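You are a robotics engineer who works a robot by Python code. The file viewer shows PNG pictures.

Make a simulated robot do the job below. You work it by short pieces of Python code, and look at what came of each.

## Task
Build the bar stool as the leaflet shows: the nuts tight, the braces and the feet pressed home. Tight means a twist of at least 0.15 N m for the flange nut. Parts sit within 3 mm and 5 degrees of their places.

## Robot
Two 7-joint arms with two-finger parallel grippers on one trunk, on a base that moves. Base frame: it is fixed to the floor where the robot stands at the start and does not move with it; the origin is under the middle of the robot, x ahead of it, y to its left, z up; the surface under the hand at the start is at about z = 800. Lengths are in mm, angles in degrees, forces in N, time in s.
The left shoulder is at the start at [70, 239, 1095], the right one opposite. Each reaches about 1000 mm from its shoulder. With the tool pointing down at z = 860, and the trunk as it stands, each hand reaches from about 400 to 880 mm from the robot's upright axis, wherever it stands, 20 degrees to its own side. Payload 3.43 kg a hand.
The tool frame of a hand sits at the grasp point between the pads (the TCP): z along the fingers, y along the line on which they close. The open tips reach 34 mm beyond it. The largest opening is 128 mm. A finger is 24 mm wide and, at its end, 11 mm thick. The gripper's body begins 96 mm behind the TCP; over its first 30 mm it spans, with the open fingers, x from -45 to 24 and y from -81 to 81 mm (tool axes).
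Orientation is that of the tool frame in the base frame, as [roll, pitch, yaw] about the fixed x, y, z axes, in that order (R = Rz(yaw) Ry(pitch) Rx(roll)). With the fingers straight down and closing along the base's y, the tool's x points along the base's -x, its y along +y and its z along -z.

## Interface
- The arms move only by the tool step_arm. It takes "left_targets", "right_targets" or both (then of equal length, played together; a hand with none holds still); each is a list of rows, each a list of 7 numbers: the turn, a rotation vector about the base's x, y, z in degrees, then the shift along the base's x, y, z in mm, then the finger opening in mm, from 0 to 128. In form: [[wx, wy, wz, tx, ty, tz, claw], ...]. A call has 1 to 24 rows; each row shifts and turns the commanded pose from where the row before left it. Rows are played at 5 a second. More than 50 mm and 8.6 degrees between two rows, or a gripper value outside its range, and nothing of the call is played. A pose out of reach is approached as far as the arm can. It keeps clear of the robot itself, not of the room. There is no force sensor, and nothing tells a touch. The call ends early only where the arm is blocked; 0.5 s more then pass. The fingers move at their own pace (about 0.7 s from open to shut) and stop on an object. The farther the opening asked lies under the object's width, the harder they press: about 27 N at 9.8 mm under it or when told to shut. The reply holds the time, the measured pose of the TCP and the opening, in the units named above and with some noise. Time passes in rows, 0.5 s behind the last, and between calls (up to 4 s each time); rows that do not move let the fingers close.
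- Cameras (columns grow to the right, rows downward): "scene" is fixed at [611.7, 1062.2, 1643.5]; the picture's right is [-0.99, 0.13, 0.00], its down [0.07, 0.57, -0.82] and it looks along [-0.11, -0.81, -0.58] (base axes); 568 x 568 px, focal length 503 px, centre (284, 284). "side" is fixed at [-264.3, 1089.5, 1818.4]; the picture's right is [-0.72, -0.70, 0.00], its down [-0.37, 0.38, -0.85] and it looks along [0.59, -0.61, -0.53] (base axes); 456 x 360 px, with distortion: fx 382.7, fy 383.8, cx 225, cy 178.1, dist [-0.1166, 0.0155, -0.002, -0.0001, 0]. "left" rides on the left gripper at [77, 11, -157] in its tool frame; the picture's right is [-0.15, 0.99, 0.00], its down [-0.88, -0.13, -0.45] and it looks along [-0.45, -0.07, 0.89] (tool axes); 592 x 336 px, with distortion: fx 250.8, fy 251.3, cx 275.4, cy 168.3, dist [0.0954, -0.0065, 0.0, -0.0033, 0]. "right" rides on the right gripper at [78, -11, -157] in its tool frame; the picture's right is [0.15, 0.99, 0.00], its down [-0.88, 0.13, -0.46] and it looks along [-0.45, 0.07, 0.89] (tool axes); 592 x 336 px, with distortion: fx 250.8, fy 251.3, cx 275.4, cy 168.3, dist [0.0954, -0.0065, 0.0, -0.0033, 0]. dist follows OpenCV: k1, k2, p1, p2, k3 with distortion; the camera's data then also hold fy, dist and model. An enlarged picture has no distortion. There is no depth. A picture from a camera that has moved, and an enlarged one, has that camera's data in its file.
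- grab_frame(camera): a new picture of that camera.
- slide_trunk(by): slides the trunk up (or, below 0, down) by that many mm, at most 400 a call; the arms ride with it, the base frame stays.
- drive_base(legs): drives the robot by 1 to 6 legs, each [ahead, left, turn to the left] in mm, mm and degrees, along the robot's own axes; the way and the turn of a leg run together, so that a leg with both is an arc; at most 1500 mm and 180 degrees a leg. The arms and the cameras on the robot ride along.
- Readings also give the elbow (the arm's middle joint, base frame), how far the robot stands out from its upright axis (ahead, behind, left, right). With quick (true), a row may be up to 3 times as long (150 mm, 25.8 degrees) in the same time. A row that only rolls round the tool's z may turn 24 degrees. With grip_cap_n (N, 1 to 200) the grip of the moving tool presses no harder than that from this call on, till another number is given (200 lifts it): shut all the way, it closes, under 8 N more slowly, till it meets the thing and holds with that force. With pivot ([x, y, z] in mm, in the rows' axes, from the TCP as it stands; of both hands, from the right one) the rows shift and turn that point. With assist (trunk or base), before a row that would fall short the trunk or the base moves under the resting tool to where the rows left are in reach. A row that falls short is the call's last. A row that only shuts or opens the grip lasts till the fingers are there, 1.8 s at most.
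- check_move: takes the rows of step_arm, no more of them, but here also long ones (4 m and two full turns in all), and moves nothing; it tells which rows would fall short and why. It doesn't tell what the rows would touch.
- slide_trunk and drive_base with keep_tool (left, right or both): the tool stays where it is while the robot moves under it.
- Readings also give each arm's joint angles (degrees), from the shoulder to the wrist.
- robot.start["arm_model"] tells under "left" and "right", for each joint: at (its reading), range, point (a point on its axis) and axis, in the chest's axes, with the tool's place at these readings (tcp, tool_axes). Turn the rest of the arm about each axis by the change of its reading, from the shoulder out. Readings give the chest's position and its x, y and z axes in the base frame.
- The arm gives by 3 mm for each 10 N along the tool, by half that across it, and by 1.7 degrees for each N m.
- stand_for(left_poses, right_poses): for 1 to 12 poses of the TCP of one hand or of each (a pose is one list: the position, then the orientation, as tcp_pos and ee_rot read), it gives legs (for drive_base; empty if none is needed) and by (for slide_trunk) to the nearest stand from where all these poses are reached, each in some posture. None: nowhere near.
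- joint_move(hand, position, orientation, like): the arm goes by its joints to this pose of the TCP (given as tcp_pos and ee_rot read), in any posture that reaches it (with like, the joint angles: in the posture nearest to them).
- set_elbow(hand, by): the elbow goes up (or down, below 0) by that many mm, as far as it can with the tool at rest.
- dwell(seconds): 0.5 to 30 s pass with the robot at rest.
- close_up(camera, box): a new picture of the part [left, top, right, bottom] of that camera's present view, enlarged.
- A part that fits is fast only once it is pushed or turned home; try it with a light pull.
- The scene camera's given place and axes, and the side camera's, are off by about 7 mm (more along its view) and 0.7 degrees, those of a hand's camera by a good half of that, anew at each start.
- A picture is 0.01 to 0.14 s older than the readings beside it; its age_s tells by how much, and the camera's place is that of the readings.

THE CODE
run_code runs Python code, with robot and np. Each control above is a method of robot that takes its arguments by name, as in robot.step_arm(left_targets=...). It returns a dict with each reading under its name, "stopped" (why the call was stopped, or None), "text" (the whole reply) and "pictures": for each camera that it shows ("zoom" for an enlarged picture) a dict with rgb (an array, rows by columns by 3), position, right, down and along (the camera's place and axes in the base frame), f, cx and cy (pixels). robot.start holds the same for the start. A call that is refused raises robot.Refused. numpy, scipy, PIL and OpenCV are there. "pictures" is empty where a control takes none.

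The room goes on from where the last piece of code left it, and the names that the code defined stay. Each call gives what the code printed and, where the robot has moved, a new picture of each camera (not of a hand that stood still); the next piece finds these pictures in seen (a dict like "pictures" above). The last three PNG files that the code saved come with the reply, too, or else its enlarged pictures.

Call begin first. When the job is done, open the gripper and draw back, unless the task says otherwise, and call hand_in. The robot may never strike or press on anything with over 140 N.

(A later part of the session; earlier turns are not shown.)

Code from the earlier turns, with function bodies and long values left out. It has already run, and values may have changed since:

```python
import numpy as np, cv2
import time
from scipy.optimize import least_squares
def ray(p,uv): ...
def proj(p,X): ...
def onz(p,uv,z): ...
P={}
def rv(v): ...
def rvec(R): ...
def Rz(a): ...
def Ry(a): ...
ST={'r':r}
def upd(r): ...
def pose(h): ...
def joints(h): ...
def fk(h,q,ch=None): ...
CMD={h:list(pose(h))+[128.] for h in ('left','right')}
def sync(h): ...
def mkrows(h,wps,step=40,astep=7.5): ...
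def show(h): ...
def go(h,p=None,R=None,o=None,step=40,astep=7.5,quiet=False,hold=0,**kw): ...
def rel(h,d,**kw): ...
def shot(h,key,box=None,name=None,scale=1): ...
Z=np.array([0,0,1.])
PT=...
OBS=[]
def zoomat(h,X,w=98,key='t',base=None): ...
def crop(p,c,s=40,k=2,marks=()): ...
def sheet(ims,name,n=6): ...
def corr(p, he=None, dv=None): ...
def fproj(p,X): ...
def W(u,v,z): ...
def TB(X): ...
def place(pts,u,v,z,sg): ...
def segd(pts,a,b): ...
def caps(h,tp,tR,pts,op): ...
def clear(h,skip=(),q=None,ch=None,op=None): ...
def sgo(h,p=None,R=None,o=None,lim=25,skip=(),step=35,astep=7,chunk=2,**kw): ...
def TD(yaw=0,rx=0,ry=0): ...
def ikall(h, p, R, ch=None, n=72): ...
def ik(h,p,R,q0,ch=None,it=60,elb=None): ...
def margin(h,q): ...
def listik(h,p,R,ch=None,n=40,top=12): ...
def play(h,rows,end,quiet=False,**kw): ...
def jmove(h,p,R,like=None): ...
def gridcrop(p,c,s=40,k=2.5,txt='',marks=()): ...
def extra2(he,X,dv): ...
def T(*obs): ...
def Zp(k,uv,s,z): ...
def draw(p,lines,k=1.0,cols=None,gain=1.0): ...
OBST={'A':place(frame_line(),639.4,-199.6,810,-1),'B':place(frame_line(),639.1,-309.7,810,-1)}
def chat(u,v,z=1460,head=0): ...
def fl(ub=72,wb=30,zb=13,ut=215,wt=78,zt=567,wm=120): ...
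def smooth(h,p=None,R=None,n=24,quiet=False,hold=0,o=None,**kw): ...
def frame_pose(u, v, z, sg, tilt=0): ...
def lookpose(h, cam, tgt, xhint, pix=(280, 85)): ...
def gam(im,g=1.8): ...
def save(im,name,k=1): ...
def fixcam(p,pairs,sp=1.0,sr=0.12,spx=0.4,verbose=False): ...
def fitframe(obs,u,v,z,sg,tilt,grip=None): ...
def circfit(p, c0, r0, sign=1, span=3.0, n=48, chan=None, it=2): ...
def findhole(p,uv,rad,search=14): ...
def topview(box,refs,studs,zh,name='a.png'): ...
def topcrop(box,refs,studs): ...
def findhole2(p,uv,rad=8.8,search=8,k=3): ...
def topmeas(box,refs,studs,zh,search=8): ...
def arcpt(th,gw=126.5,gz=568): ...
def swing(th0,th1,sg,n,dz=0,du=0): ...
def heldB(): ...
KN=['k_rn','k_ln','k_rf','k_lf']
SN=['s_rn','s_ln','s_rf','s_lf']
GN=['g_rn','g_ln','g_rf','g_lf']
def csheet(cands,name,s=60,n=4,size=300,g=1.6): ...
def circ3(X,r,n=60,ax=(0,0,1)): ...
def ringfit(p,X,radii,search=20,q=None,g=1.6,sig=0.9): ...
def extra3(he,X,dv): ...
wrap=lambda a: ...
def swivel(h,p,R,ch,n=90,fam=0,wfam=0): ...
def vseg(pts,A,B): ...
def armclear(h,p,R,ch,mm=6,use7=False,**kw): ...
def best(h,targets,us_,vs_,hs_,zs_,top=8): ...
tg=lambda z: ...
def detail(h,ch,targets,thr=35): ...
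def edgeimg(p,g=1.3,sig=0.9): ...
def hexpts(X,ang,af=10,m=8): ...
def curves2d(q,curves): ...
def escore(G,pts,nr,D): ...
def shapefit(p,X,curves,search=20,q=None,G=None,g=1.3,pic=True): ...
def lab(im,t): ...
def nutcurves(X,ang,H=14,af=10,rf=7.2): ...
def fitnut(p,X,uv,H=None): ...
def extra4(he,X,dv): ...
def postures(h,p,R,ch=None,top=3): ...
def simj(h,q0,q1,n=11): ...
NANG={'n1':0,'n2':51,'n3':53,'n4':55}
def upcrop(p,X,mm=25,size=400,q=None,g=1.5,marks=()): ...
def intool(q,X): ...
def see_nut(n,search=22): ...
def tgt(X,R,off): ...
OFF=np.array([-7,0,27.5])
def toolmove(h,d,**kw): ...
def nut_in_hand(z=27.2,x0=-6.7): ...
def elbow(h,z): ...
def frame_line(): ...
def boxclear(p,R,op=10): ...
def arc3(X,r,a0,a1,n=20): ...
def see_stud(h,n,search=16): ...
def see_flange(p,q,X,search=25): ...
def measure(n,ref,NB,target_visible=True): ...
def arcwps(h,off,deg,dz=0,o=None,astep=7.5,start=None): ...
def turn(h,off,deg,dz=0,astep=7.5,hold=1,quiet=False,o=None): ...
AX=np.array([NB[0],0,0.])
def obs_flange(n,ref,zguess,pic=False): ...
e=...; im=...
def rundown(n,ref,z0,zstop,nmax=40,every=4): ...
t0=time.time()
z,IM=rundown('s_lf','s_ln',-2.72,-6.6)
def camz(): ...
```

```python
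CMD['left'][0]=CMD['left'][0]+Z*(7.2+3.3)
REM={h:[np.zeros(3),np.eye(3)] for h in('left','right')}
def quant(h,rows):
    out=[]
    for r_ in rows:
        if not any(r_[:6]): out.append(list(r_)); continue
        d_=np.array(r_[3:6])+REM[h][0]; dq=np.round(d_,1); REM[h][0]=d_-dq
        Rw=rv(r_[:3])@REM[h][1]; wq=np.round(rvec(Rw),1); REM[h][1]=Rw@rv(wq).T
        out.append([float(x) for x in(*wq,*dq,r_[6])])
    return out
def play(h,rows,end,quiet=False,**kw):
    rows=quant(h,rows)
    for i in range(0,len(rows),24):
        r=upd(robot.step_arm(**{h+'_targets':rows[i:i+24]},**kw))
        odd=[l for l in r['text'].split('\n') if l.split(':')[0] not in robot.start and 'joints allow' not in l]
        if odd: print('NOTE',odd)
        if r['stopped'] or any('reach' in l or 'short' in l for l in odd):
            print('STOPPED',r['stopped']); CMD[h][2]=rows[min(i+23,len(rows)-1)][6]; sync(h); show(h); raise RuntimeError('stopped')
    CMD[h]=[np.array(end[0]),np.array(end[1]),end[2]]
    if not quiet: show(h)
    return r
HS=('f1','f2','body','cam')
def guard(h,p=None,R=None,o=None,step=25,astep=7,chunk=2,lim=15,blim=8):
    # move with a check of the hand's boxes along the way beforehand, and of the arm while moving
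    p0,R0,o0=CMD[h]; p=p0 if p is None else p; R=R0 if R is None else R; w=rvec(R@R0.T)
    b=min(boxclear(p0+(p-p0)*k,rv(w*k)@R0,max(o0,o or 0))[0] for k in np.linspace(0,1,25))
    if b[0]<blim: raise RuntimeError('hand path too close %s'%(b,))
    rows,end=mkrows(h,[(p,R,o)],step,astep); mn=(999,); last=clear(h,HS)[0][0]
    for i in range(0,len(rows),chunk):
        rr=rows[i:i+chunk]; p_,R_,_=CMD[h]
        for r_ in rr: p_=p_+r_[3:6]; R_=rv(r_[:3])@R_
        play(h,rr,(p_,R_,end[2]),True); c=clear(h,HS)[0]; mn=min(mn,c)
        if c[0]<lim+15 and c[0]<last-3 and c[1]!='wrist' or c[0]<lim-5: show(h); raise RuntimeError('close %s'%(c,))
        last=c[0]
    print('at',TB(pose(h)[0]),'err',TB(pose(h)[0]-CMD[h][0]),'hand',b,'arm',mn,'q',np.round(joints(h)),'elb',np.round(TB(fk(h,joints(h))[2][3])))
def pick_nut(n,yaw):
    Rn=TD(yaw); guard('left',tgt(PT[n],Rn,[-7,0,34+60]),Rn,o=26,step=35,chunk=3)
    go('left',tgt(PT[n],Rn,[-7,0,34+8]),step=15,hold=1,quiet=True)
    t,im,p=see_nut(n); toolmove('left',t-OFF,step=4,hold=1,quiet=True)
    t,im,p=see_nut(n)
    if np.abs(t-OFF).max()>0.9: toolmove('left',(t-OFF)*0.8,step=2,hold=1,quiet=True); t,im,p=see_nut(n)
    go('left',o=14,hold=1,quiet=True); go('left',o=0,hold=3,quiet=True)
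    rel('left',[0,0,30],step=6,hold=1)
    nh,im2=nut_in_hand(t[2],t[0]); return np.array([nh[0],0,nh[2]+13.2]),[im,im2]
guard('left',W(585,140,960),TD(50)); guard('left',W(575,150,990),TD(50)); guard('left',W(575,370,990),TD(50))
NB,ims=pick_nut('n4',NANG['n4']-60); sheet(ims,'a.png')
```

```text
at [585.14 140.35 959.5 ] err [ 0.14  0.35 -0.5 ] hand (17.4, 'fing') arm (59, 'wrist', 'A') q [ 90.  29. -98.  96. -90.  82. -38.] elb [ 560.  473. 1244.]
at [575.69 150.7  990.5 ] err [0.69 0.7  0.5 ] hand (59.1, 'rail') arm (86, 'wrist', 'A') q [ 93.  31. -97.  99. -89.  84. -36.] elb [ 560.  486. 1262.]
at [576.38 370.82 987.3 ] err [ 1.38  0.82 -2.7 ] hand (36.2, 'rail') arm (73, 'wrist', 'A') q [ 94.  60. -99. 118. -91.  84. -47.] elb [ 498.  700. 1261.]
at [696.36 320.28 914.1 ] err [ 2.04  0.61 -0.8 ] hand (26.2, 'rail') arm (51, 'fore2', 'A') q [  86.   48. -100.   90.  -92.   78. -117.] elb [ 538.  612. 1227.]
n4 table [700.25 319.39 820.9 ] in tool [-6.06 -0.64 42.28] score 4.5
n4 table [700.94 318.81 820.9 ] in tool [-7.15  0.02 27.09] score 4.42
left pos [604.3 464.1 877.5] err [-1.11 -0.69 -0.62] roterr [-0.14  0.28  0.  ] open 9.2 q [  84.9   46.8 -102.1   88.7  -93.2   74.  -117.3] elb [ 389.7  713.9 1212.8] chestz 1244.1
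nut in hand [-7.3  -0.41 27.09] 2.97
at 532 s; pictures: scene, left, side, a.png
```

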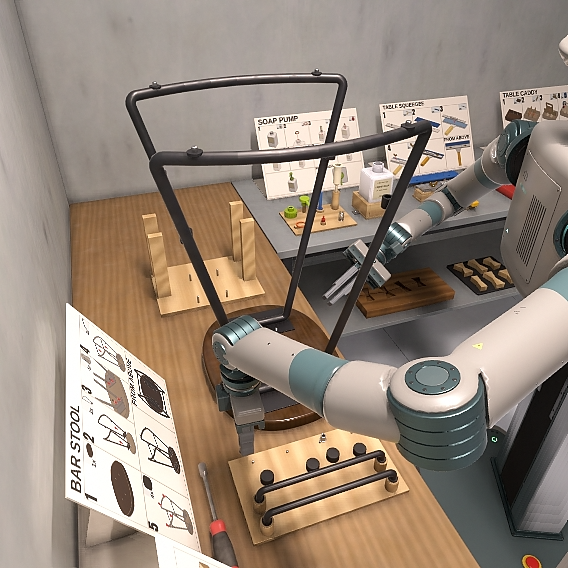

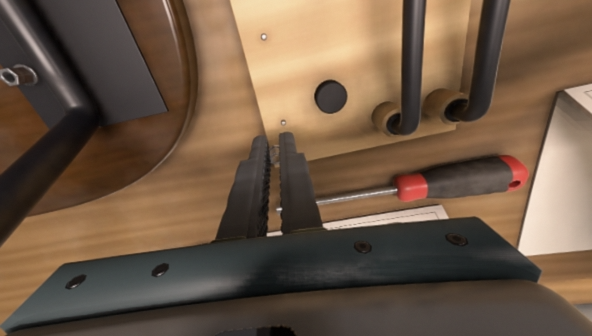

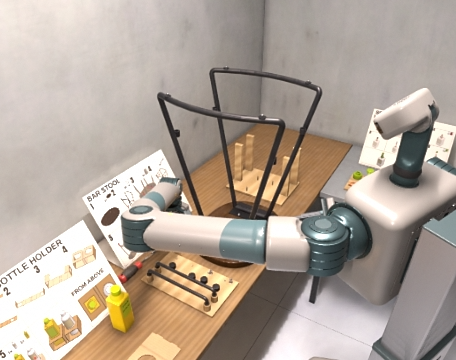

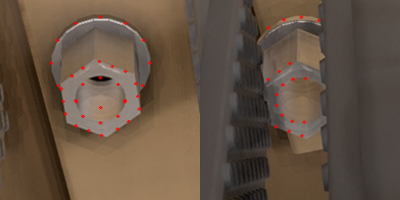

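```python
def see_stud(h,n,search=16):
    p=zoomat(h,PT[n],98,'t'); q=corr(p); X=PT[n]
    if h=='right':
        a=X-q['position']; az=np.degrees(np.arctan2(a[1],a[0])); s_=np.cross(a,Z); s_/=np.linalg.norm(s_)
        cur=[arc3(X,1.85,az-85,az+85,36),arc3(X,1.85,az+100,az+260,10)]+[np.linspace(X+sg*s_*2.9-Z*1.5,X+sg*s_*2.9-Z*4.5,8) for sg in(-1,1)]+[np.linspace(X+sg*s_*2.0-Z*0.15,X+sg*s_*2.85-Z*1.0,8) for sg in(-1,1)]
    else: cur=[circ3(X,1.95,36),circ3(X-Z*1.1,3,12)]
    c,s_,im=shapefit(p,X,cur,search,q); return p,c,im
def boxat(h,X,w=98):
    p=robot.grab_frame(camera=h)['pictures'][h]; uv=proj(p,X)[0]; H,W_=p['rgb'].shape[:2]; hh=w*H/W_
    x0=round(min(max(uv[0]-w/2,0),W_-w)); y0=round(min(max(uv[1]-hh/2,0),H-hh)); return [x0,y0,x0+w,y0+round(hh)]
def tmatch(a,b,c,s=28,search=16):
    c=np.round(c).astype(int); ga,gb=[cv2.GaussianBlur(gam(x,1.5).astype(np.float32).mean(2),(0,0),0.8) for x in(a,b)]
    m=s+search; ga,gb=[cv2.copyMakeBorder(x,m,m,m,m,cv2.BORDER_REPLICATE) for x in(ga,gb)]; c=c+m
    r=cv2.matchTemplate(gb[c[1]-m:c[1]+m+1,c[0]-m:c[0]+m+1],ga[c[1]-s:c[1]+s+1,c[0]-s:c[0]+s+1],cv2.TM_CCOEFF_NORMED)
    iy,ix=np.unravel_index(np.argmax(r),r.shape); iy=min(max(iy,1),2*search-1); ix=min(max(ix,1),2*search-1)
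    sub=lambda l,c_,h_:(l-h_)/(2*(l-2*c_+h_))
    return np.array([ix-search+sub(*r[iy,ix-1:ix+2]),iy-search+sub(*r[iy-1:iy+2,ix])]),r.max()
OB={}
def obs_init(n,refX):
    p,c,im=see_stud('right',n); OB['q']=fixcam(p,[(PT[n],c)],sp=0.7,sr=0.08); OB['n']=n
    OB['box']=boxat('right',refX); OB['ref']=shot('right','t',OB['box']); OB['c']=proj(corr(OB['ref']),refX)[0]; OB['tbox']=boxat('right',PT[n]+Z*4)
    return im
def obs_cam():
    r_=shot('right','t',OB['box']); sh,sc_=tmatch(OB['ref']['rgb'],r_['rgb'],OB['c'])
    if sc_<0.8: print('poor ref match',sc_)
    p=shot('right','o',OB['tbox']); q=dict(OB['q']); q.update(rgb=p['rgb'],f=p['f'],cx=p['cx']+sh[0],cy=p['cy']+sh[1]); return p,q
def measure(n,ref,NB):
    p,c,im=see_stud('left',ref); ims=[im]; q=fixcam(p,[(PT[ref],c)],sp=0.7,sr=0.08); XL=q['tp']+q['tR']@NB
    p2,q2=obs_cam(); c,s_,im=see_flange(p2,q2,XL,14); ims.append(im); o,r_=ray(q2,c); XO=o+r_*((XL-o)@r_)
    print('left cam',TB(XL-PT[n]),'with observer',TB(XO-PT[n]),round(s_,2))
    ims.append(upcrop(p2,PT[n]+Z*3,16,200,q2)); return XL-PT[n],XO-PT[n],ims
def obs_flange(n,ref,zguess):
    p2,q2=obs_cam(); X=PT[n]+Z*zguess; c,s_,im=see_flange(p2,q2,X,6); o,r_=ray(q2,c); hz=r_*[1,1,0]; XO=o+r_*((X-o)@hz)/(r_@hz)
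    return XO-PT[n],upcrop(p2,PT[n]+Z*2,16,300,q2)
guard('left',W(640,380,990),TD(20),step=35,chunk=3); guard('left',W(560,370,990),TD(130),step=35,chunk=4)
guard('left',W(560,150,990),TD(130))
Rn=TD(151); guard('left',tgt(PT['s_ln']+Z*40,Rn,NB),Rn)
go('left',tgt(PT['s_ln']+Z*9,Rn,NB),step=8,hold=1)
im=obs_init('s_ln',PT['s_rf']-Z*3); a,b,ims=measure('s_ln','s_rn',NB); sheet([cv2.resize(i,(300,300)) for i in [im]+ims],'a.png')
```

```text
at [641.43 379.11 989.3 ] err [ 1.43 -0.89 -0.7 ] hand (29.7, 'rail') arm (104, 'wrist', 'A') q [  95.   59. -100.  106.  -89.   84.  -88.] elb [ 505.  688. 1261.]
at [561.74 370.04 989.7 ] err [ 1.74  0.04 -0.3 ] hand (92.0, 'rail') arm (131, 'fore2', 'A') q [ 94.  61. -99. 121. -91.  85.  35.] elb [ 497.  701. 1261.]
at [560.62 148.9  988.8 ] err [ 0.62 -1.1  -1.2 ] hand (41.1, 'rail') arm (81, 'wrist', 'A') q [ 93.  30. -98. 102. -89.  83.  46.] elb [ 561.  484. 1265.]
at [532.07 153.23 920.4 ] err [ 0.74 -0.57 -0.63] hand (37.5, 'fing') arm (49, 'wrist', 'A') q [  87.   30. -100.  105.  -96.   80.   72.] elb [ 561.  482. 1224.]
left pos [483.7 268.4 890.4] err [-0.35  0.71  0.37] roterr [0.15 0.16 0.1 ] open 9.2 q [  84.5   29.8 -101.3  104.1  -98.2   77.7   71.6] elb [ 438.7  596.2 1205. ] chestz 1247.4
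left cam [ 1.13 -3.24  9.3 ] with observer [ 0.82 -3.01  8.85] 4.6
at 547 s; pictures: scene, left, side, a.png
```

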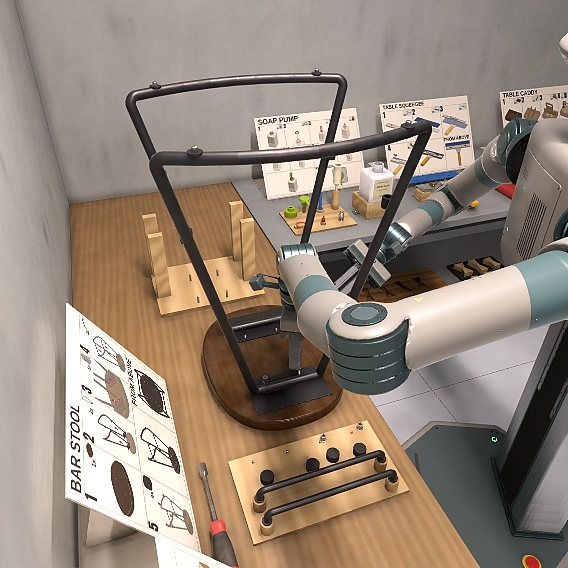

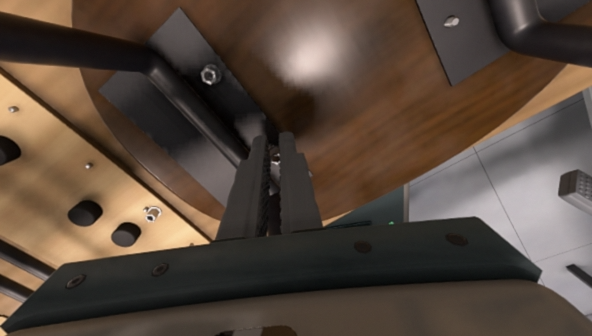

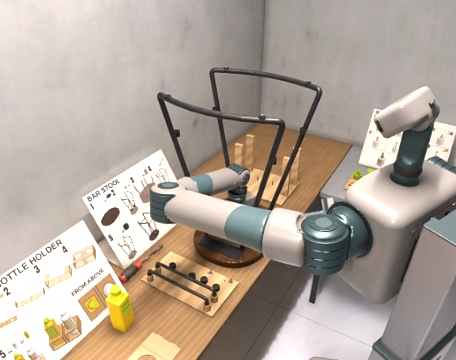

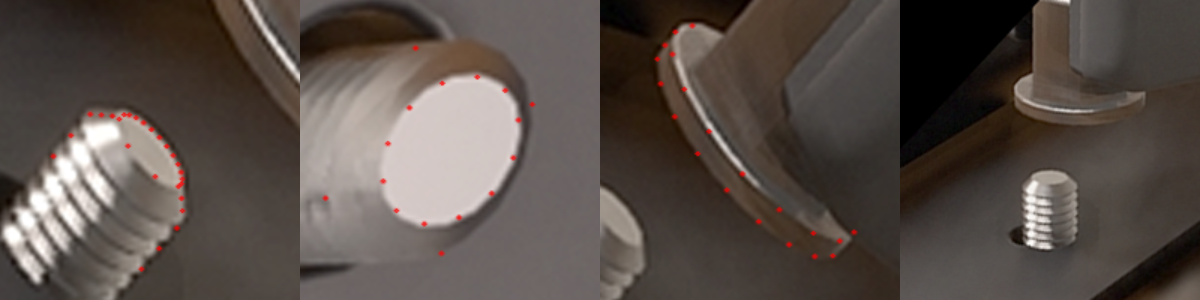

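```python
def seat_nut(n,ref,NB,b):
    rel('left',-b*[1,1,0]-Z*(b[2]-3.5),step=4,hold=2,quiet=True); IM=[]
    for i in range(7):
        a,b,ims=measure(n,ref,NB)
        if np.linalg.norm(b[:2])<0.5: break
        rel('left',-b*[.8,.8,0],step=2,hold=2,quiet=True)
    IM+=ims
    rel('left',-Z*(b[2]+1.0),step=1,hold=2,quiet=True); a,b,ims=measure(n,ref,NB)
    rel('left',-Z*(2.2+max(0,b[2]+1.5)*0.5),step=1,hold=2); a,b,ims=measure(n,ref,NB); IM+=ims
    return b,IM
b,IM=seat_nut('s_ln','s_rn',NB,b)
if b[2]<-1.4:
    AX=np.array([NB[0],0,0.]); turn('left',AX,-60,astep=5)
    e,im=obs_flange('s_ln',None,b[2]-0.2); print(TB(e)); IM.append(cv2.resize(im,(200,200)))
sheet(IM,'a.png',7)
p=zoomat('scene',PT['s_rn'],94,'t'); print('scene s_rn now',proj(corr(p),PT['s_rn'])); save(crop(p,proj(corr(p),PT['s_rn'])[0],40,4,[(proj(corr(p),PT['s_rn'])[0],1,(255,0,0))]),'b.png')
```

```text
left cam [1.68 0.6  4.48] with observer [1.36 0.22 3.27] 4.21
left cam [0.74 0.68 5.34] with observer [0.07 0.06 3.04] 4.55
left cam [-0.01  1.78  0.58] with observer [ 0.23  0.29 -0.75] 3.65
left pos [482.5 269.5 879.2] err [ 0.94 -0.53  1.13] roterr [0.06 0.19 0.1 ] open 9.2 q [  83.6   30.1 -101.6  104.2  -99.3   77.    71.7] elb [ 435.9  597.7 1197.6] chestz 1247.5
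left cam [0.05 1.9  0.51] with observer [ 0.4   0.28 -0.76] 3.73
scene s_rn now [[290.69 284.6 ]]
at 552 s; pictures: scene, left, side, a.png, b.png
```

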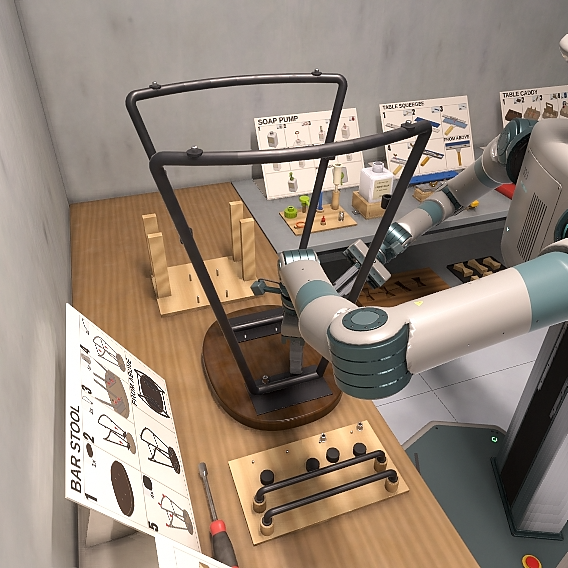

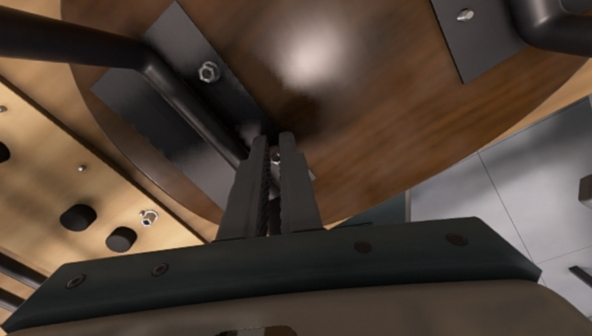

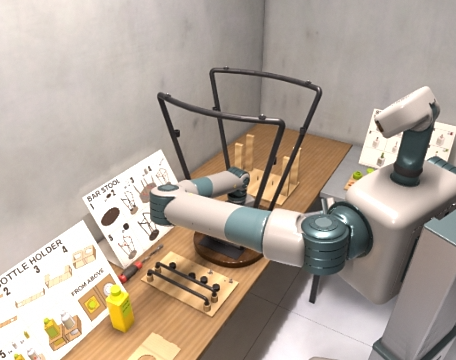

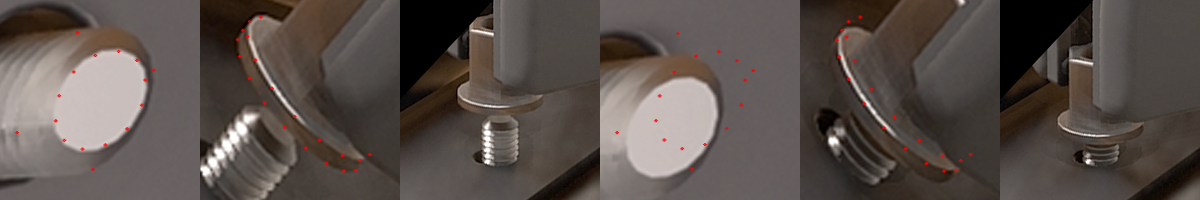

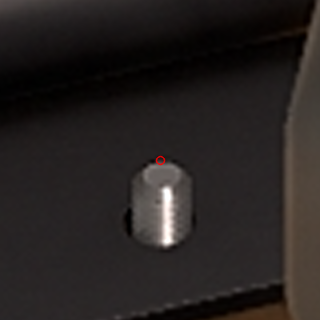

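```python
P0={k:P[k] for k in P if k.startswith('scenes_') or k.startswith('sides_')}
PT0={k:v.copy() for k,v in PT.items()}
def scene_pt(n,search=14):
    p0=P0['scene'+n]; uv0=[o[3] for o in OBS if o[0]=='scene' and o[1]==n][0]
    p=zoomat('scene',PT0[n],94,'t'); q=corr(p); X=PT0[n]; a=X-q['position']; az=np.degrees(np.arctan2(a[1],a[0])); s_=np.cross(a,Z); s_/=np.linalg.norm(s_)
    cur=[circ3(X,1.9,30)]+[np.linspace(X+sg*s_*2.95-Z*1.5,X+sg*s_*2.95-Z*6,10) for sg in(-1,1)]
    c,sc_,im=shapefit(p,X,cur,search,q); c0,_,im0=shapefit(p0,X,cur,5,corr(p0))
    dX=onz(q,c,X[2])-onz(corr(p0),c0,X[2]); print(n,'moved',TB(dX),round(sc_,2)); return dX,[im0,im]
ims=[]
for n in('s_rn','s_rf'): dX,im=scene_pt(n); ims+=im
sheet(ims,'a.png')
p,q=obs_cam(); save(upcrop(p,PT['s_ln']+Z*3,14,600,q,marks=[arc3(PT['s_ln']-Z*1.85,6.9,0,360,40)]),'b.png')
```

```text
s_rn moved [0.77 1.99 0.  ] 5.48
s_rf moved [0.64 2.47 0.  ] 5.48
at 552 s; pictures: a.png, b.png
```

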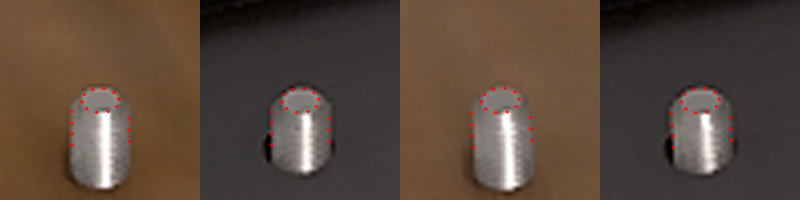

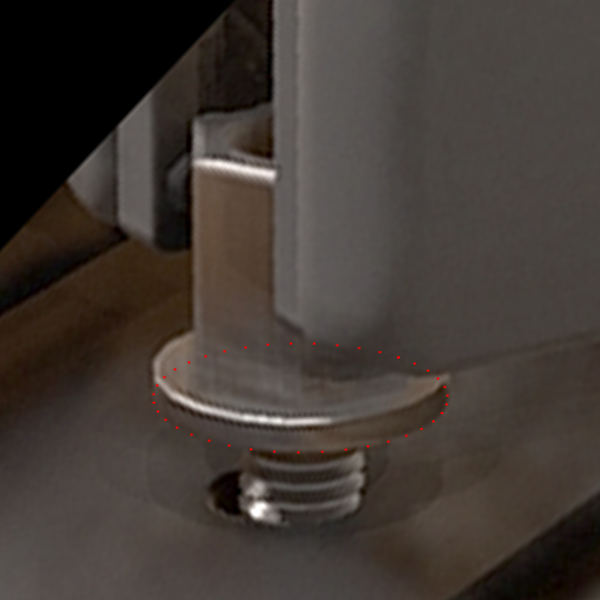

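```python
def stud_in(p,n,search=14):
    q=corr(p); X=PT0[n]; a=X-q['position']; s_=np.cross(a,Z); s_/=np.linalg.norm(s_)
    cur=[circ3(X,1.9,30)]+[np.linspace(X+sg*s_*2.95-Z*1.5,X+sg*s_*2.95-Z*6,10) for sg in(-1,1)]
    c,sc_,im=shapefit(p,X,cur,search,q); return onz(q,c,X[2])
for k,ns in[('c5',['s_lf','s_ln']),('c4',['s_rf','s_rn'])]:
    print(k,[TB(stud_in(P[k],n)-stud_in(P0['scene'+n],n,5)) for n in ns])
STOOL=SN+KN+GN
def set_seat(du,dv,dang):
    c=(PT0['s_rn']+PT0['s_rf'])/2; old=PT[OB['n']].copy()
    for n in STOOL: PT[n]=c+Rz(dang)@(PT0[n]-c)+W(du,dv,0)
    OB['q']['position']=OB['q']['position']+PT[OB['n']]-old
    for k,v,sg in(('A',157.4,1),('B',1.4,-1)): OBST[k]=(place(frame_line(),565,v,830.5,sg)-c)@Rz(dang).T+c+W(du,dv,0)
set_seat(0.7,2.23,0.3)
def see_flange(p,q,X,search=25):
    a=X-q['position']; az=np.degrees(np.arctan2(a[1],a[0]))
    cur=[arc3(X,6.9,az+85,az+275,40),arc3(X+Z*1.4,6.9,az+70,az+290,30)]
    return shapefit(p,X,cur,search,q)
AX=np.array([NB[0],0,0.]); turn('left',AX,-60,astep=5)
e,im=obs_flange('s_ln',None,-2.0); print(TB(e)); IM=[im]
rel('left',Z*2,quiet=True); go('left',o=15.5,hold=2,quiet=True)
e,im=obs_flange('s_ln',None,-2.0); print(TB(e)); IM.append(im)
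z,I2=rundown('s_ln',None,e[2],-2.9,every=2); sheet(IM+I2,'a.png',4)
```

```text
c5 [array([-0.07,  0.03,  0.  ]), array([-0.15,  0.06,  0.  ])]
c4 [array([-0.09,  0.03,  0.  ]), array([ 0.07, -0.03,  0.  ])]
left pos [477.2 266.4 880.1] err [0.91 1.42 2.03] roterr [ 0.22 -0.05 -0.  ] open 9.2 q [  85.4   28.9 -105.1  104.4  -98.7   74.5   13.4] elb [ 440.1  588.4 1216.3] chestz 1253.8
[ 0.06 -0.1  -2.21]
[ 0.2  -0.36 -2.28]
1 (9.4, 9.4) pred -2.62 meas -2.41 lat 0.23 (31, 'wrist', 'A')
3 (9.3, 9.3) pred -2.75 meas -2.84 lat 0.02 (32, 'wrist', 'A')
at 579 s; pictures: scene, left, side, a.png
```

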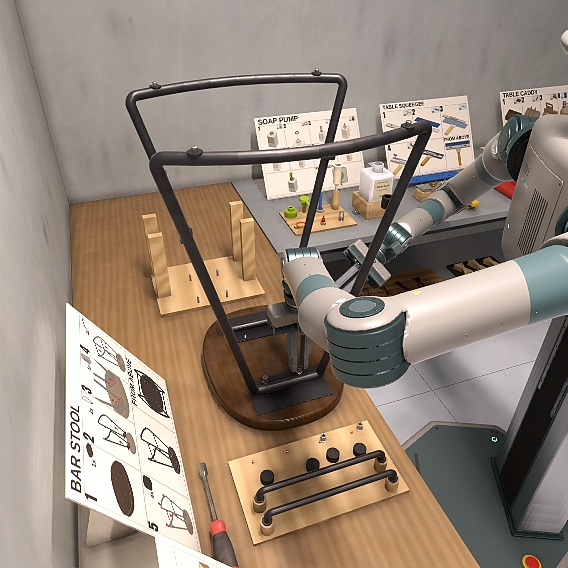

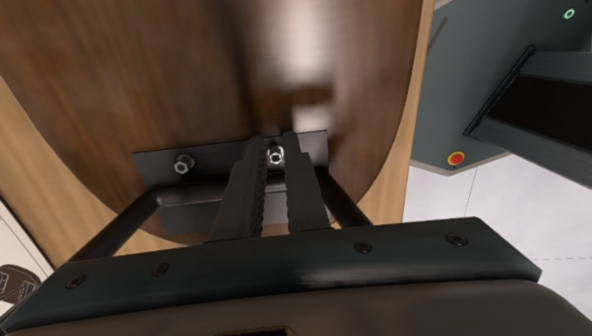

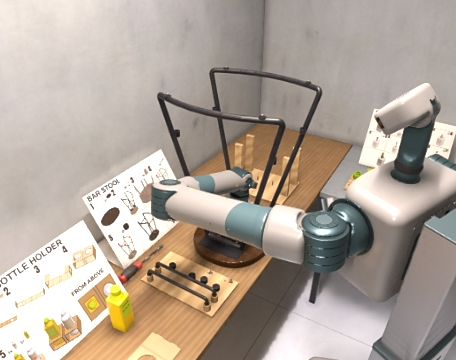

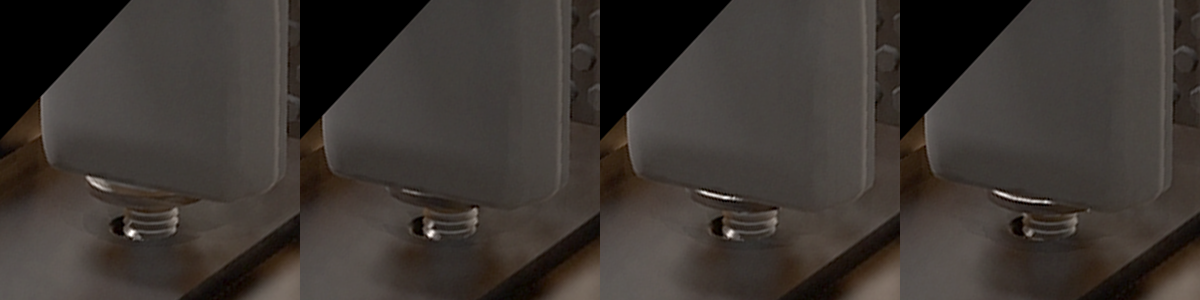

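```python
def seat_now(names=('s_rn','s_rf')):
    out=[]
    for n in names:
        p=zoomat('scene',PT0[n],94,'t'); out.append(TB(stud_in(p,n,20)-stud_in(P0['scene'+n],n,5))[:2])
    return np.round(out,1).tolist()
def rundown(n,z0,zstop,at_start=False,nmax=40,every=4,seat=('s_rn','s_rf')):
    z=z0; IM=[]; log=[]; st={'z':z0}
    def check(k):
        e,im=obs_flange(n,None,st['z']); print(k,log[-1] if log else '','pred',round(st['z'],2),'meas',round(e[2],2),'lat',round(float(np.linalg.norm(e[:2])),2),clear('left',HS)[0],'err',TB(pose('left')[0]-CMD['left'][0]),'seat',seat_now(seat) if seat else ''); IM.append(im)
        ok=abs(e[2]-st['z'])<0.45
        if ok: st['z']=(e[2]*2+st['z'])/3
        else: print('check!',log)
        return ok
    for k in range(nmax):
        turn('left',AX,60,dz=0.2,quiet=True,hold=0)
        if at_start and k%every==0 and not check(k): turn('left',AX,-60,dz=-0.2,quiet=True,hold=0); break
        go('left',o=0,hold=1,quiet=True); o1=ST['r']['left_opening']
        turn('left',AX,-60,dz=-0.367,quiet=True,hold=0); o2=ST['r']['left_opening']
        go('left',o=15.5,hold=0,quiet=True); st['z']-=0.167; log.append((o1,o2))
        if max(o1,o2)>9.9 or min(o1,o2)<7.5: print('opening!',log); break
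        if not at_start and (k%every==every-1 or st['z']<zstop+0.1) and not check(k): break
        if st['z']<zstop+0.1: break
    return st['z'],IM
z,IM=rundown('s_ln',-2.85,-6.4,True); print(z); sheet(IM[-8:],'a.png',4)
```

```text
0  pred -2.85 meas -1.37 lat 0.17 (38, 'wrist', 'A') err [ 2.44 -0.28  1.  ] seat [[0.7, 2.0], [0.6, 2.5]]
check! []
-2.85
at 583 s; pictures: scene, side, a.png
```

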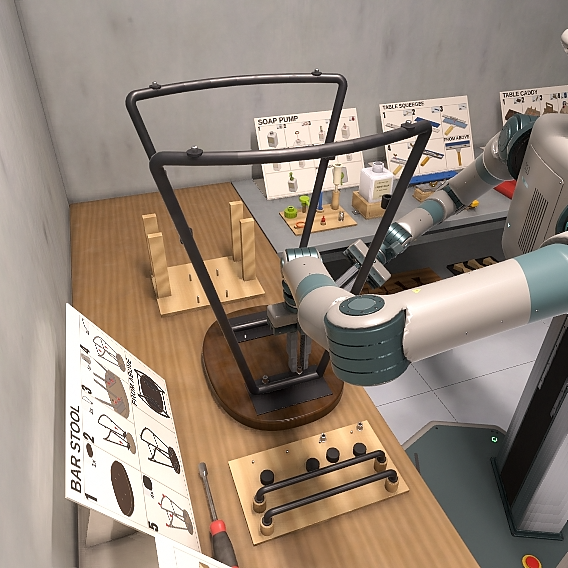

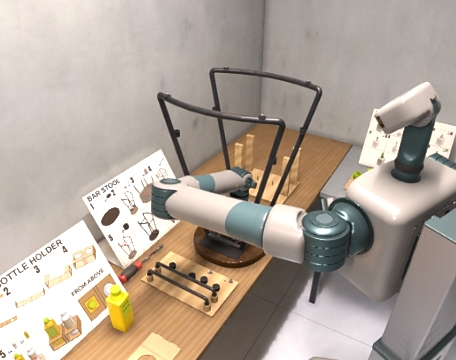

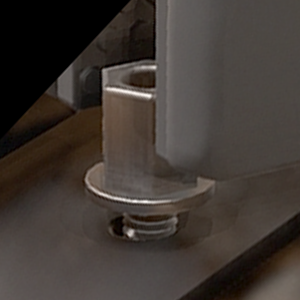

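```python
def obs_flange(n,ref,zguess):
    p2,q2=obs_cam(); X=PT[n]+Z*zguess; c,s_,im=see_flange(p2,q2,X,2); o,r_=ray(q2,c); hz=r_*[1,1,0]; XO=o+r_*((X-o)@hz)/(r_@hz)
    return XO-PT[n],upcrop(p2,PT[n]+Z*2,16,300,q2,marks=[arc3(XO,6.9,0,360,16)])
z,IM=rundown('s_ln',-2.85,-6.4,True); print(z); sheet(IM[-8:],'a.png',4)
```

```text
0  pred -2.85 meas -2.71 lat 0.23 (37, 'wrist', 'A') err [ 1.78 -1.36  0.8 ] seat [[0.7, 2.0], [0.6, 2.5]]
4 (9.1, 9.1) pred -3.42 meas -3.48 lat 0.41 (35, 'wrist', 'A') err [1.23 0.71 0.07] seat [[0.7, 2.1], [0.7, 2.6]]
8 (9.1, 9.1) pred -4.13 meas -4.09 lat 0.27 (35, 'wrist', 'A') err [ 0.97  0.05 -0.16] seat [[0.7, 2.1], [0.6, 2.6]]
12 (9.1, 9.1) pred -4.77 meas -4.73 lat 0.27 (36, 'wrist', 'A') err [ 2.   -0.39 -0.4 ] seat [[0.7, 2.1], [0.6, 2.6]]
16 (9.2, 9.2) pred -5.41 meas -5.37 lat 0.38 (35, 'wrist', 'A') err [ 0.88  0.08 -0.43] seat [[0.7, 2.3], [0.6, 2.7]]
20 (9.0, 9.0) pred -6.05 meas -6.07 lat 0.33 (36, 'wrist', 'A') err [ 1.51  0.14 -0.96] seat [[0.7, 2.3], [0.6, 2.8]]
-6.398757693626075
at 707 s; pictures: scene, left, side, a.png
```

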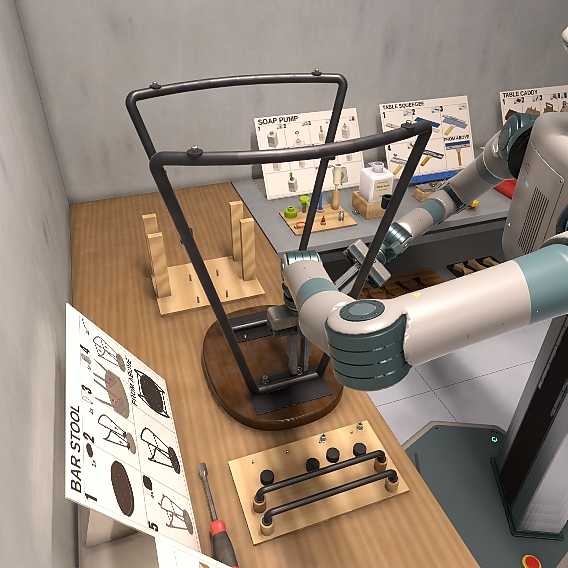

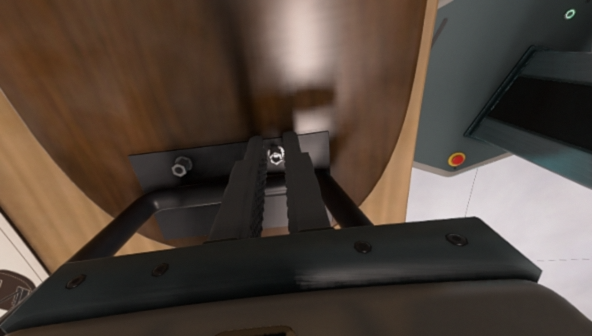

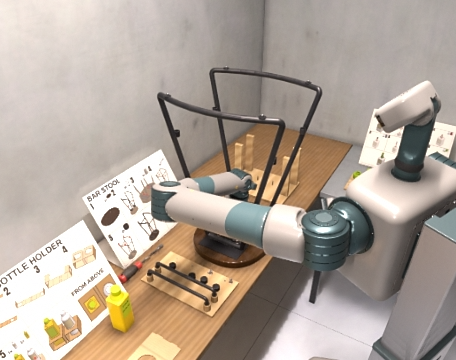

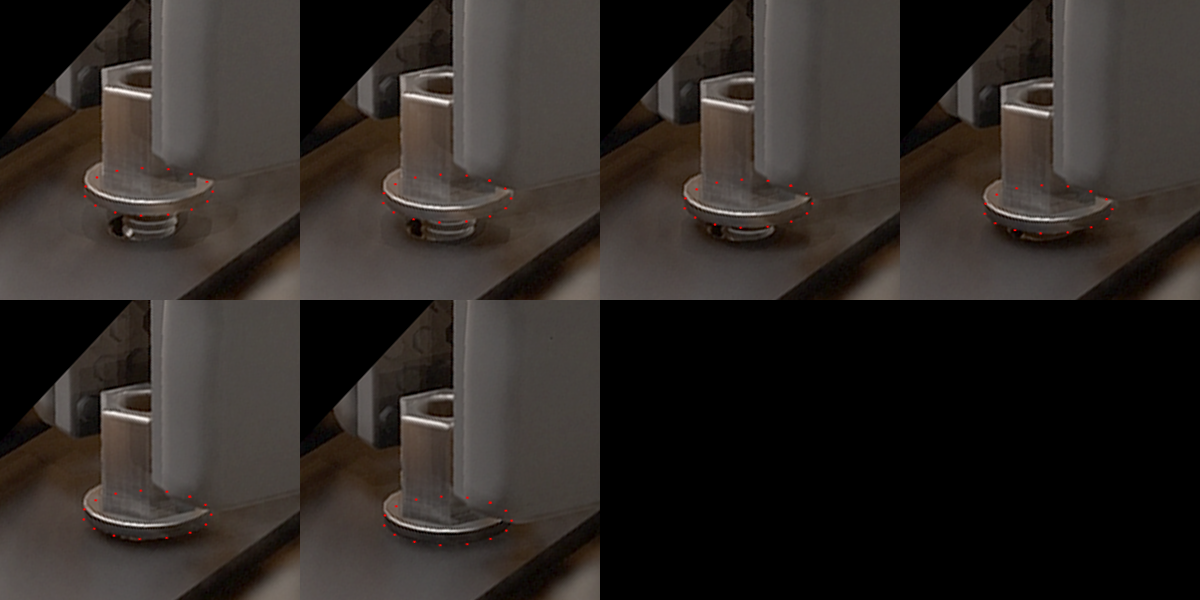

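```python
def yawerr(): return round(float(rvec(pose('left')[1]@CMD['left'][1].T)[2]),2)
def slow_stroke(n,z,deg=60,stepd=10,stop_open=0.6):
    go('left',o=0,hold=2,quiet=True); o0=ST['r']['left_opening']; log=[(0,o0,yawerr())]; done=0; hit=False
    while done<deg-1e-6:
        turn('left',AX,-stepd,dz=-0.028*stepd/10,astep=2.5,quiet=True,hold=0); done+=stepd; o=ST['r']['left_opening']; log.append((done,o,yawerr()))
        if o>o0+stop_open: hit=True; break
    print(log); return done,hit
IM=[]
for k in range(8):
    turn('left',AX,60,quiet=True,hold=0)
    e,im=obs_flange('s_ln',None,z); IM.append(im); print('z',round(e[2],2),end=' ')
    done,hit=slow_stroke('s_ln',z); z-=done/360
    if hit: break
    go('left',o=15.5,hold=0,quiet=True)
p=zoomat('left',PT['s_ln']+Z*6,98,'t'); save(gam(p['rgb'],1.5),'b.png',1.5)
sheet(IM,'a.png',4)
```

```text
z -6.36 [(0, 9.5, 0.1), (10, 9.5, 0.3), (20, 9.5, 0.4), (30, 9.5, 0.2), (40, 9.5, 0.3), (50, 9.5, 0.4), (60, 9.5, 0.2)]
z -6.56 [(0, 9.3, -0.1), (10, 9.3, 0.2), (20, 9.3, 0.3), (30, 9.3, 0.3), (40, 9.3, 0.2), (50, 9.3, -0.1), (60, 9.3, 0.3)]
z -6.75 [(0, 9.2, 0.3), (10, 9.2, 0.6), (20, 9.2, 0.4), (30, 9.4, 0.4), (40, 9.4, 0.7), (50, 9.4, 0.6), (60, 9.5, 0.2)]
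z -6.76 [(0, 9.3, 0.4), (10, 9.3, 0.6), (20, 9.4, 0.4), (30, 10.1, 0.6)]
at 747 s; pictures: scene, left, side, b.png, a.png
```

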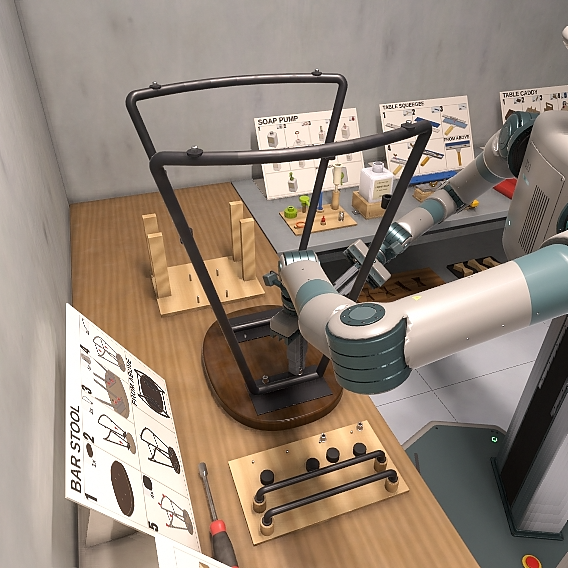

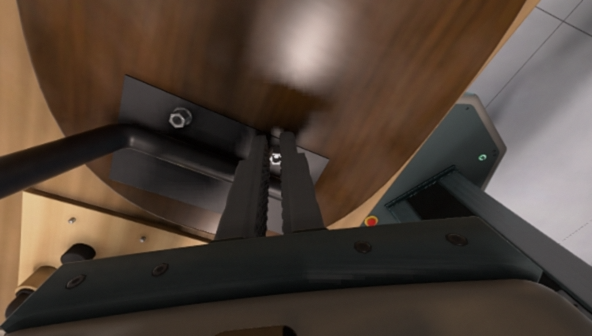

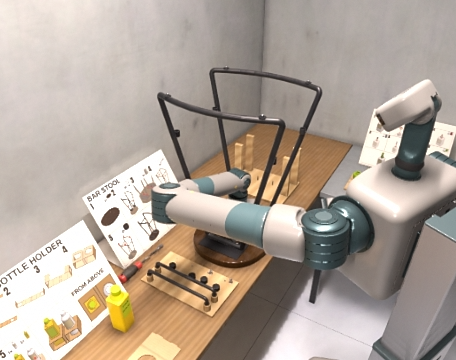

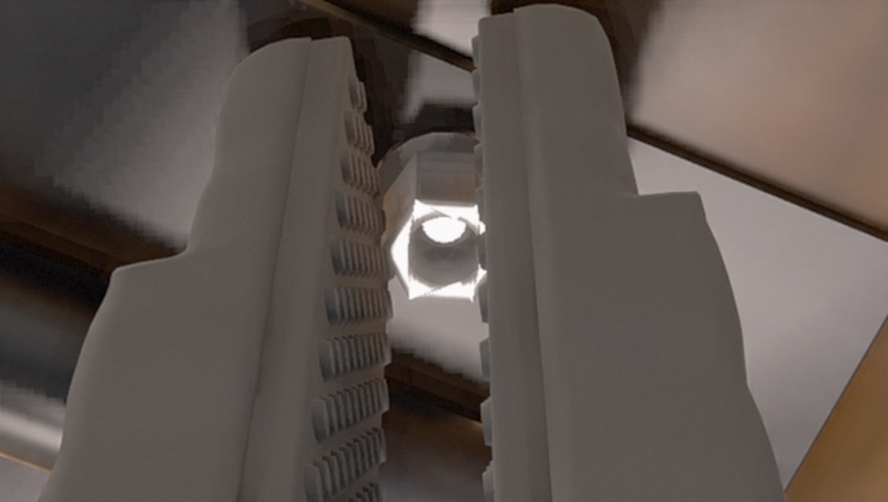

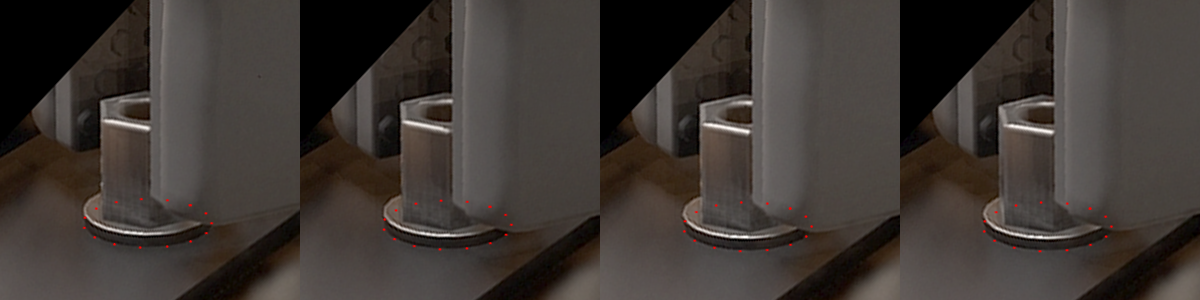

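```python
def feat_set(Xs):
    F=[]
    for X in Xs:
        b=boxat('left',X); p=shot('left','t',b); F.append((X,b,p,proj(corr(p),X)[0]))
    return F
def feat_delta(F,s=40):
    pairs=[]
    for X,b,p,c in F:
        p2=shot('left','t',b); sh,sc_=tmatch(p['rgb'],p2['rgb'],c,s,24); pairs.append((p,X,c+sh,sc_))
    def f(x): return np.r_[np.concatenate([(fproj(corr(p,dv=x),X)-uv)/0.15 for p,X,uv,_ in pairs]),x[:3]/1.5,x[3:]/[0.15,0.15,1]]
    s_=least_squares(f,np.zeros(6)); print('shift',TB(s_.x[:3]),'rot',np.round(s_.x[3:],3),'res',round(np.abs(s_.fun[:-6]).max()*0.15,2),'match',np.round([a[3] for a in pairs],2),'=> twist %.3f N m'%(-s_.x[5]/1.7)); return s_.x
mA=(PT['s_ln']+PT['s_lf'])/2
FX=[mA+W(84,-12,-7),mA+W(-86,-12,-7),PT['s_lf']+Z*7,mA+W(84,82,-7)]
F=feat_set(FX); sheet([crop(dict(p,rgb=gam(p['rgb'])),c,45,2.5) for X,b,p,c in F],'a.png'); y0=yawerr()
go('left',o=15.5,hold=2,quiet=True); x=feat_delta(F); print(y0,yawerr())
p=zoomat('left',PT['s_ln']+Z*6,98,'t'); save(gam(p['rgb'],1.5),'b.png',1.5)
```

```text
shift [-0.06  0.2   0.08] rot [ 0.1  -0.03 -0.97] res 0.08 match [1.   0.99 0.99 1.  ] => twist 0.570 N m
0.6 0.0
at 748 s; pictures: scene, left, side, a.png, b.png
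```

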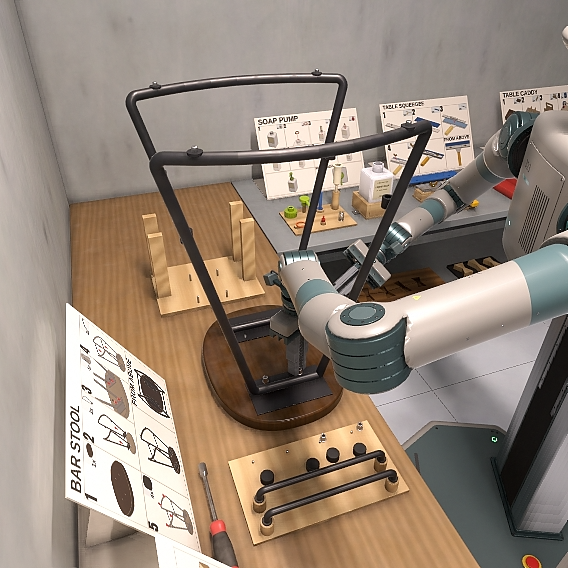

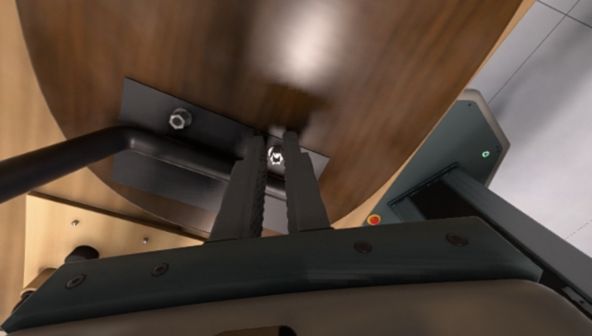

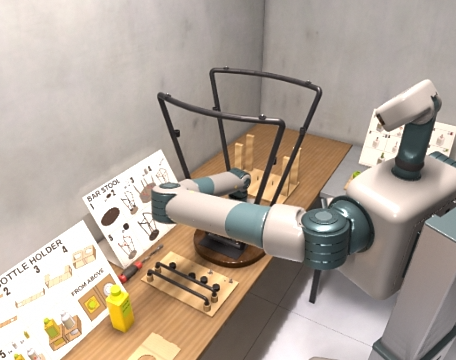

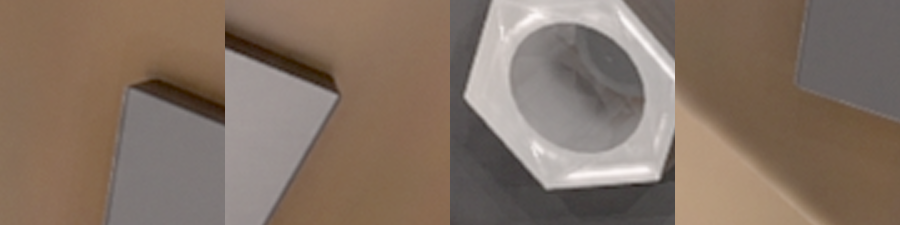

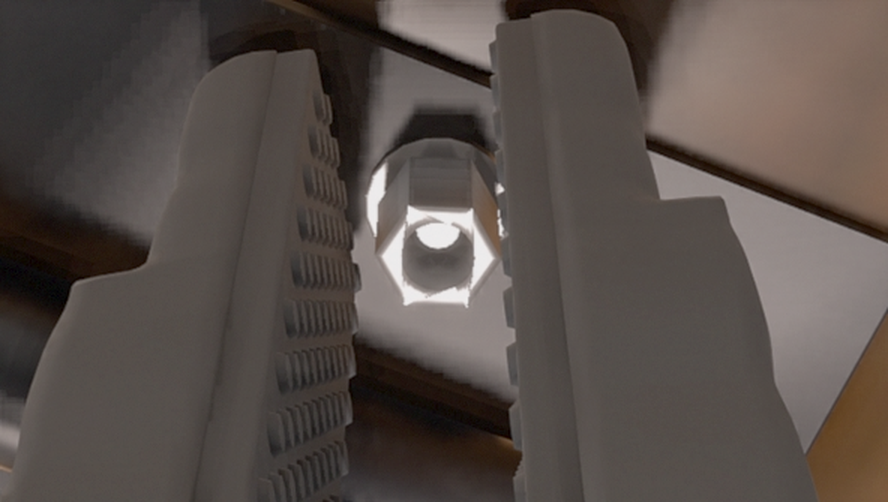

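```python
print(seat_now()); set_seat(0.65,2.55,0.3)
def see_nut_at(X,ang,search=20):
    p=zoomat('left',X,98,'t'); q=corr(p)
    c,s_,im=shapefit(p,X,nutcurves(X,ang,13.2,9.9,6.9),search,q); Y=onz(q,c,X[2]); t=intool(q,Y); print('nut at',TB(Y),'in tool',t,round(s_,2)); return t,im
def engage(n,zb,yaw):
    X=PT[n]+Z*(zb+13.2); Rn=TD(yaw)
    guard('left',tgt(X,Rn,[-7,0,34+25]),Rn,o=17); go('left',tgt(X,Rn,[-7,0,34+6]),step=8,hold=1,quiet=True)
    t,im=see_nut_at(X,yaw); toolmove('left',t-OFF,step=3,hold=1,quiet=True)
    t,im2=see_nut_at(X,yaw)
    if np.abs(t-OFF).max()>0.8: toolmove('left',(t-OFF)*0.8,step=2,hold=1,quiet=True); t,im2=see_nut_at(X,yaw)
    return [im,im2]
rel('left',Z*30,step=10,quiet=True); guard('left',W(565,135,915),TD(90))
ims=engage('s_lf',-5.95,88); AX=np.array([-7.,0,0]); OB['tbox']=boxat('right',PT['s_lf']+Z*4); OB['n']='s_lf'
sheet(ims,'a.png')
```

```text
[[11.0, 8.5], [0.6, 2.8]]
at [566.44 133.42 914.3 ] err [ 1.44 -1.58 -0.7 ] hand (21.9, 'fing') arm (60, 'wrist', 'A') q [  86.   28. -100.   97.  -95.   79.    5.] elb [ 559.  466. 1223.]
at [605.66 152.61 905.3 ] err [ 1.1  -0.47 -1.76] hand (18.6, 'rail') arm (39, 'wrist', 'A') q [  85.   30. -101.   92.  -95.   77.   -4.] elb [ 559.  478. 1222.]
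nut at [604.83 159.38 848.06] in tool [-6.78  1.32 40.1 ] 4.99
nut at [605.34 160.08 848.06] in tool [-8.09 -0.1  28.62] 5.23
nut at [604.33 159.89 848.06] in tool [-7.75 -0.13 26.8 ] 5.4
at 755 s; pictures: scene, left, side, a.png
```

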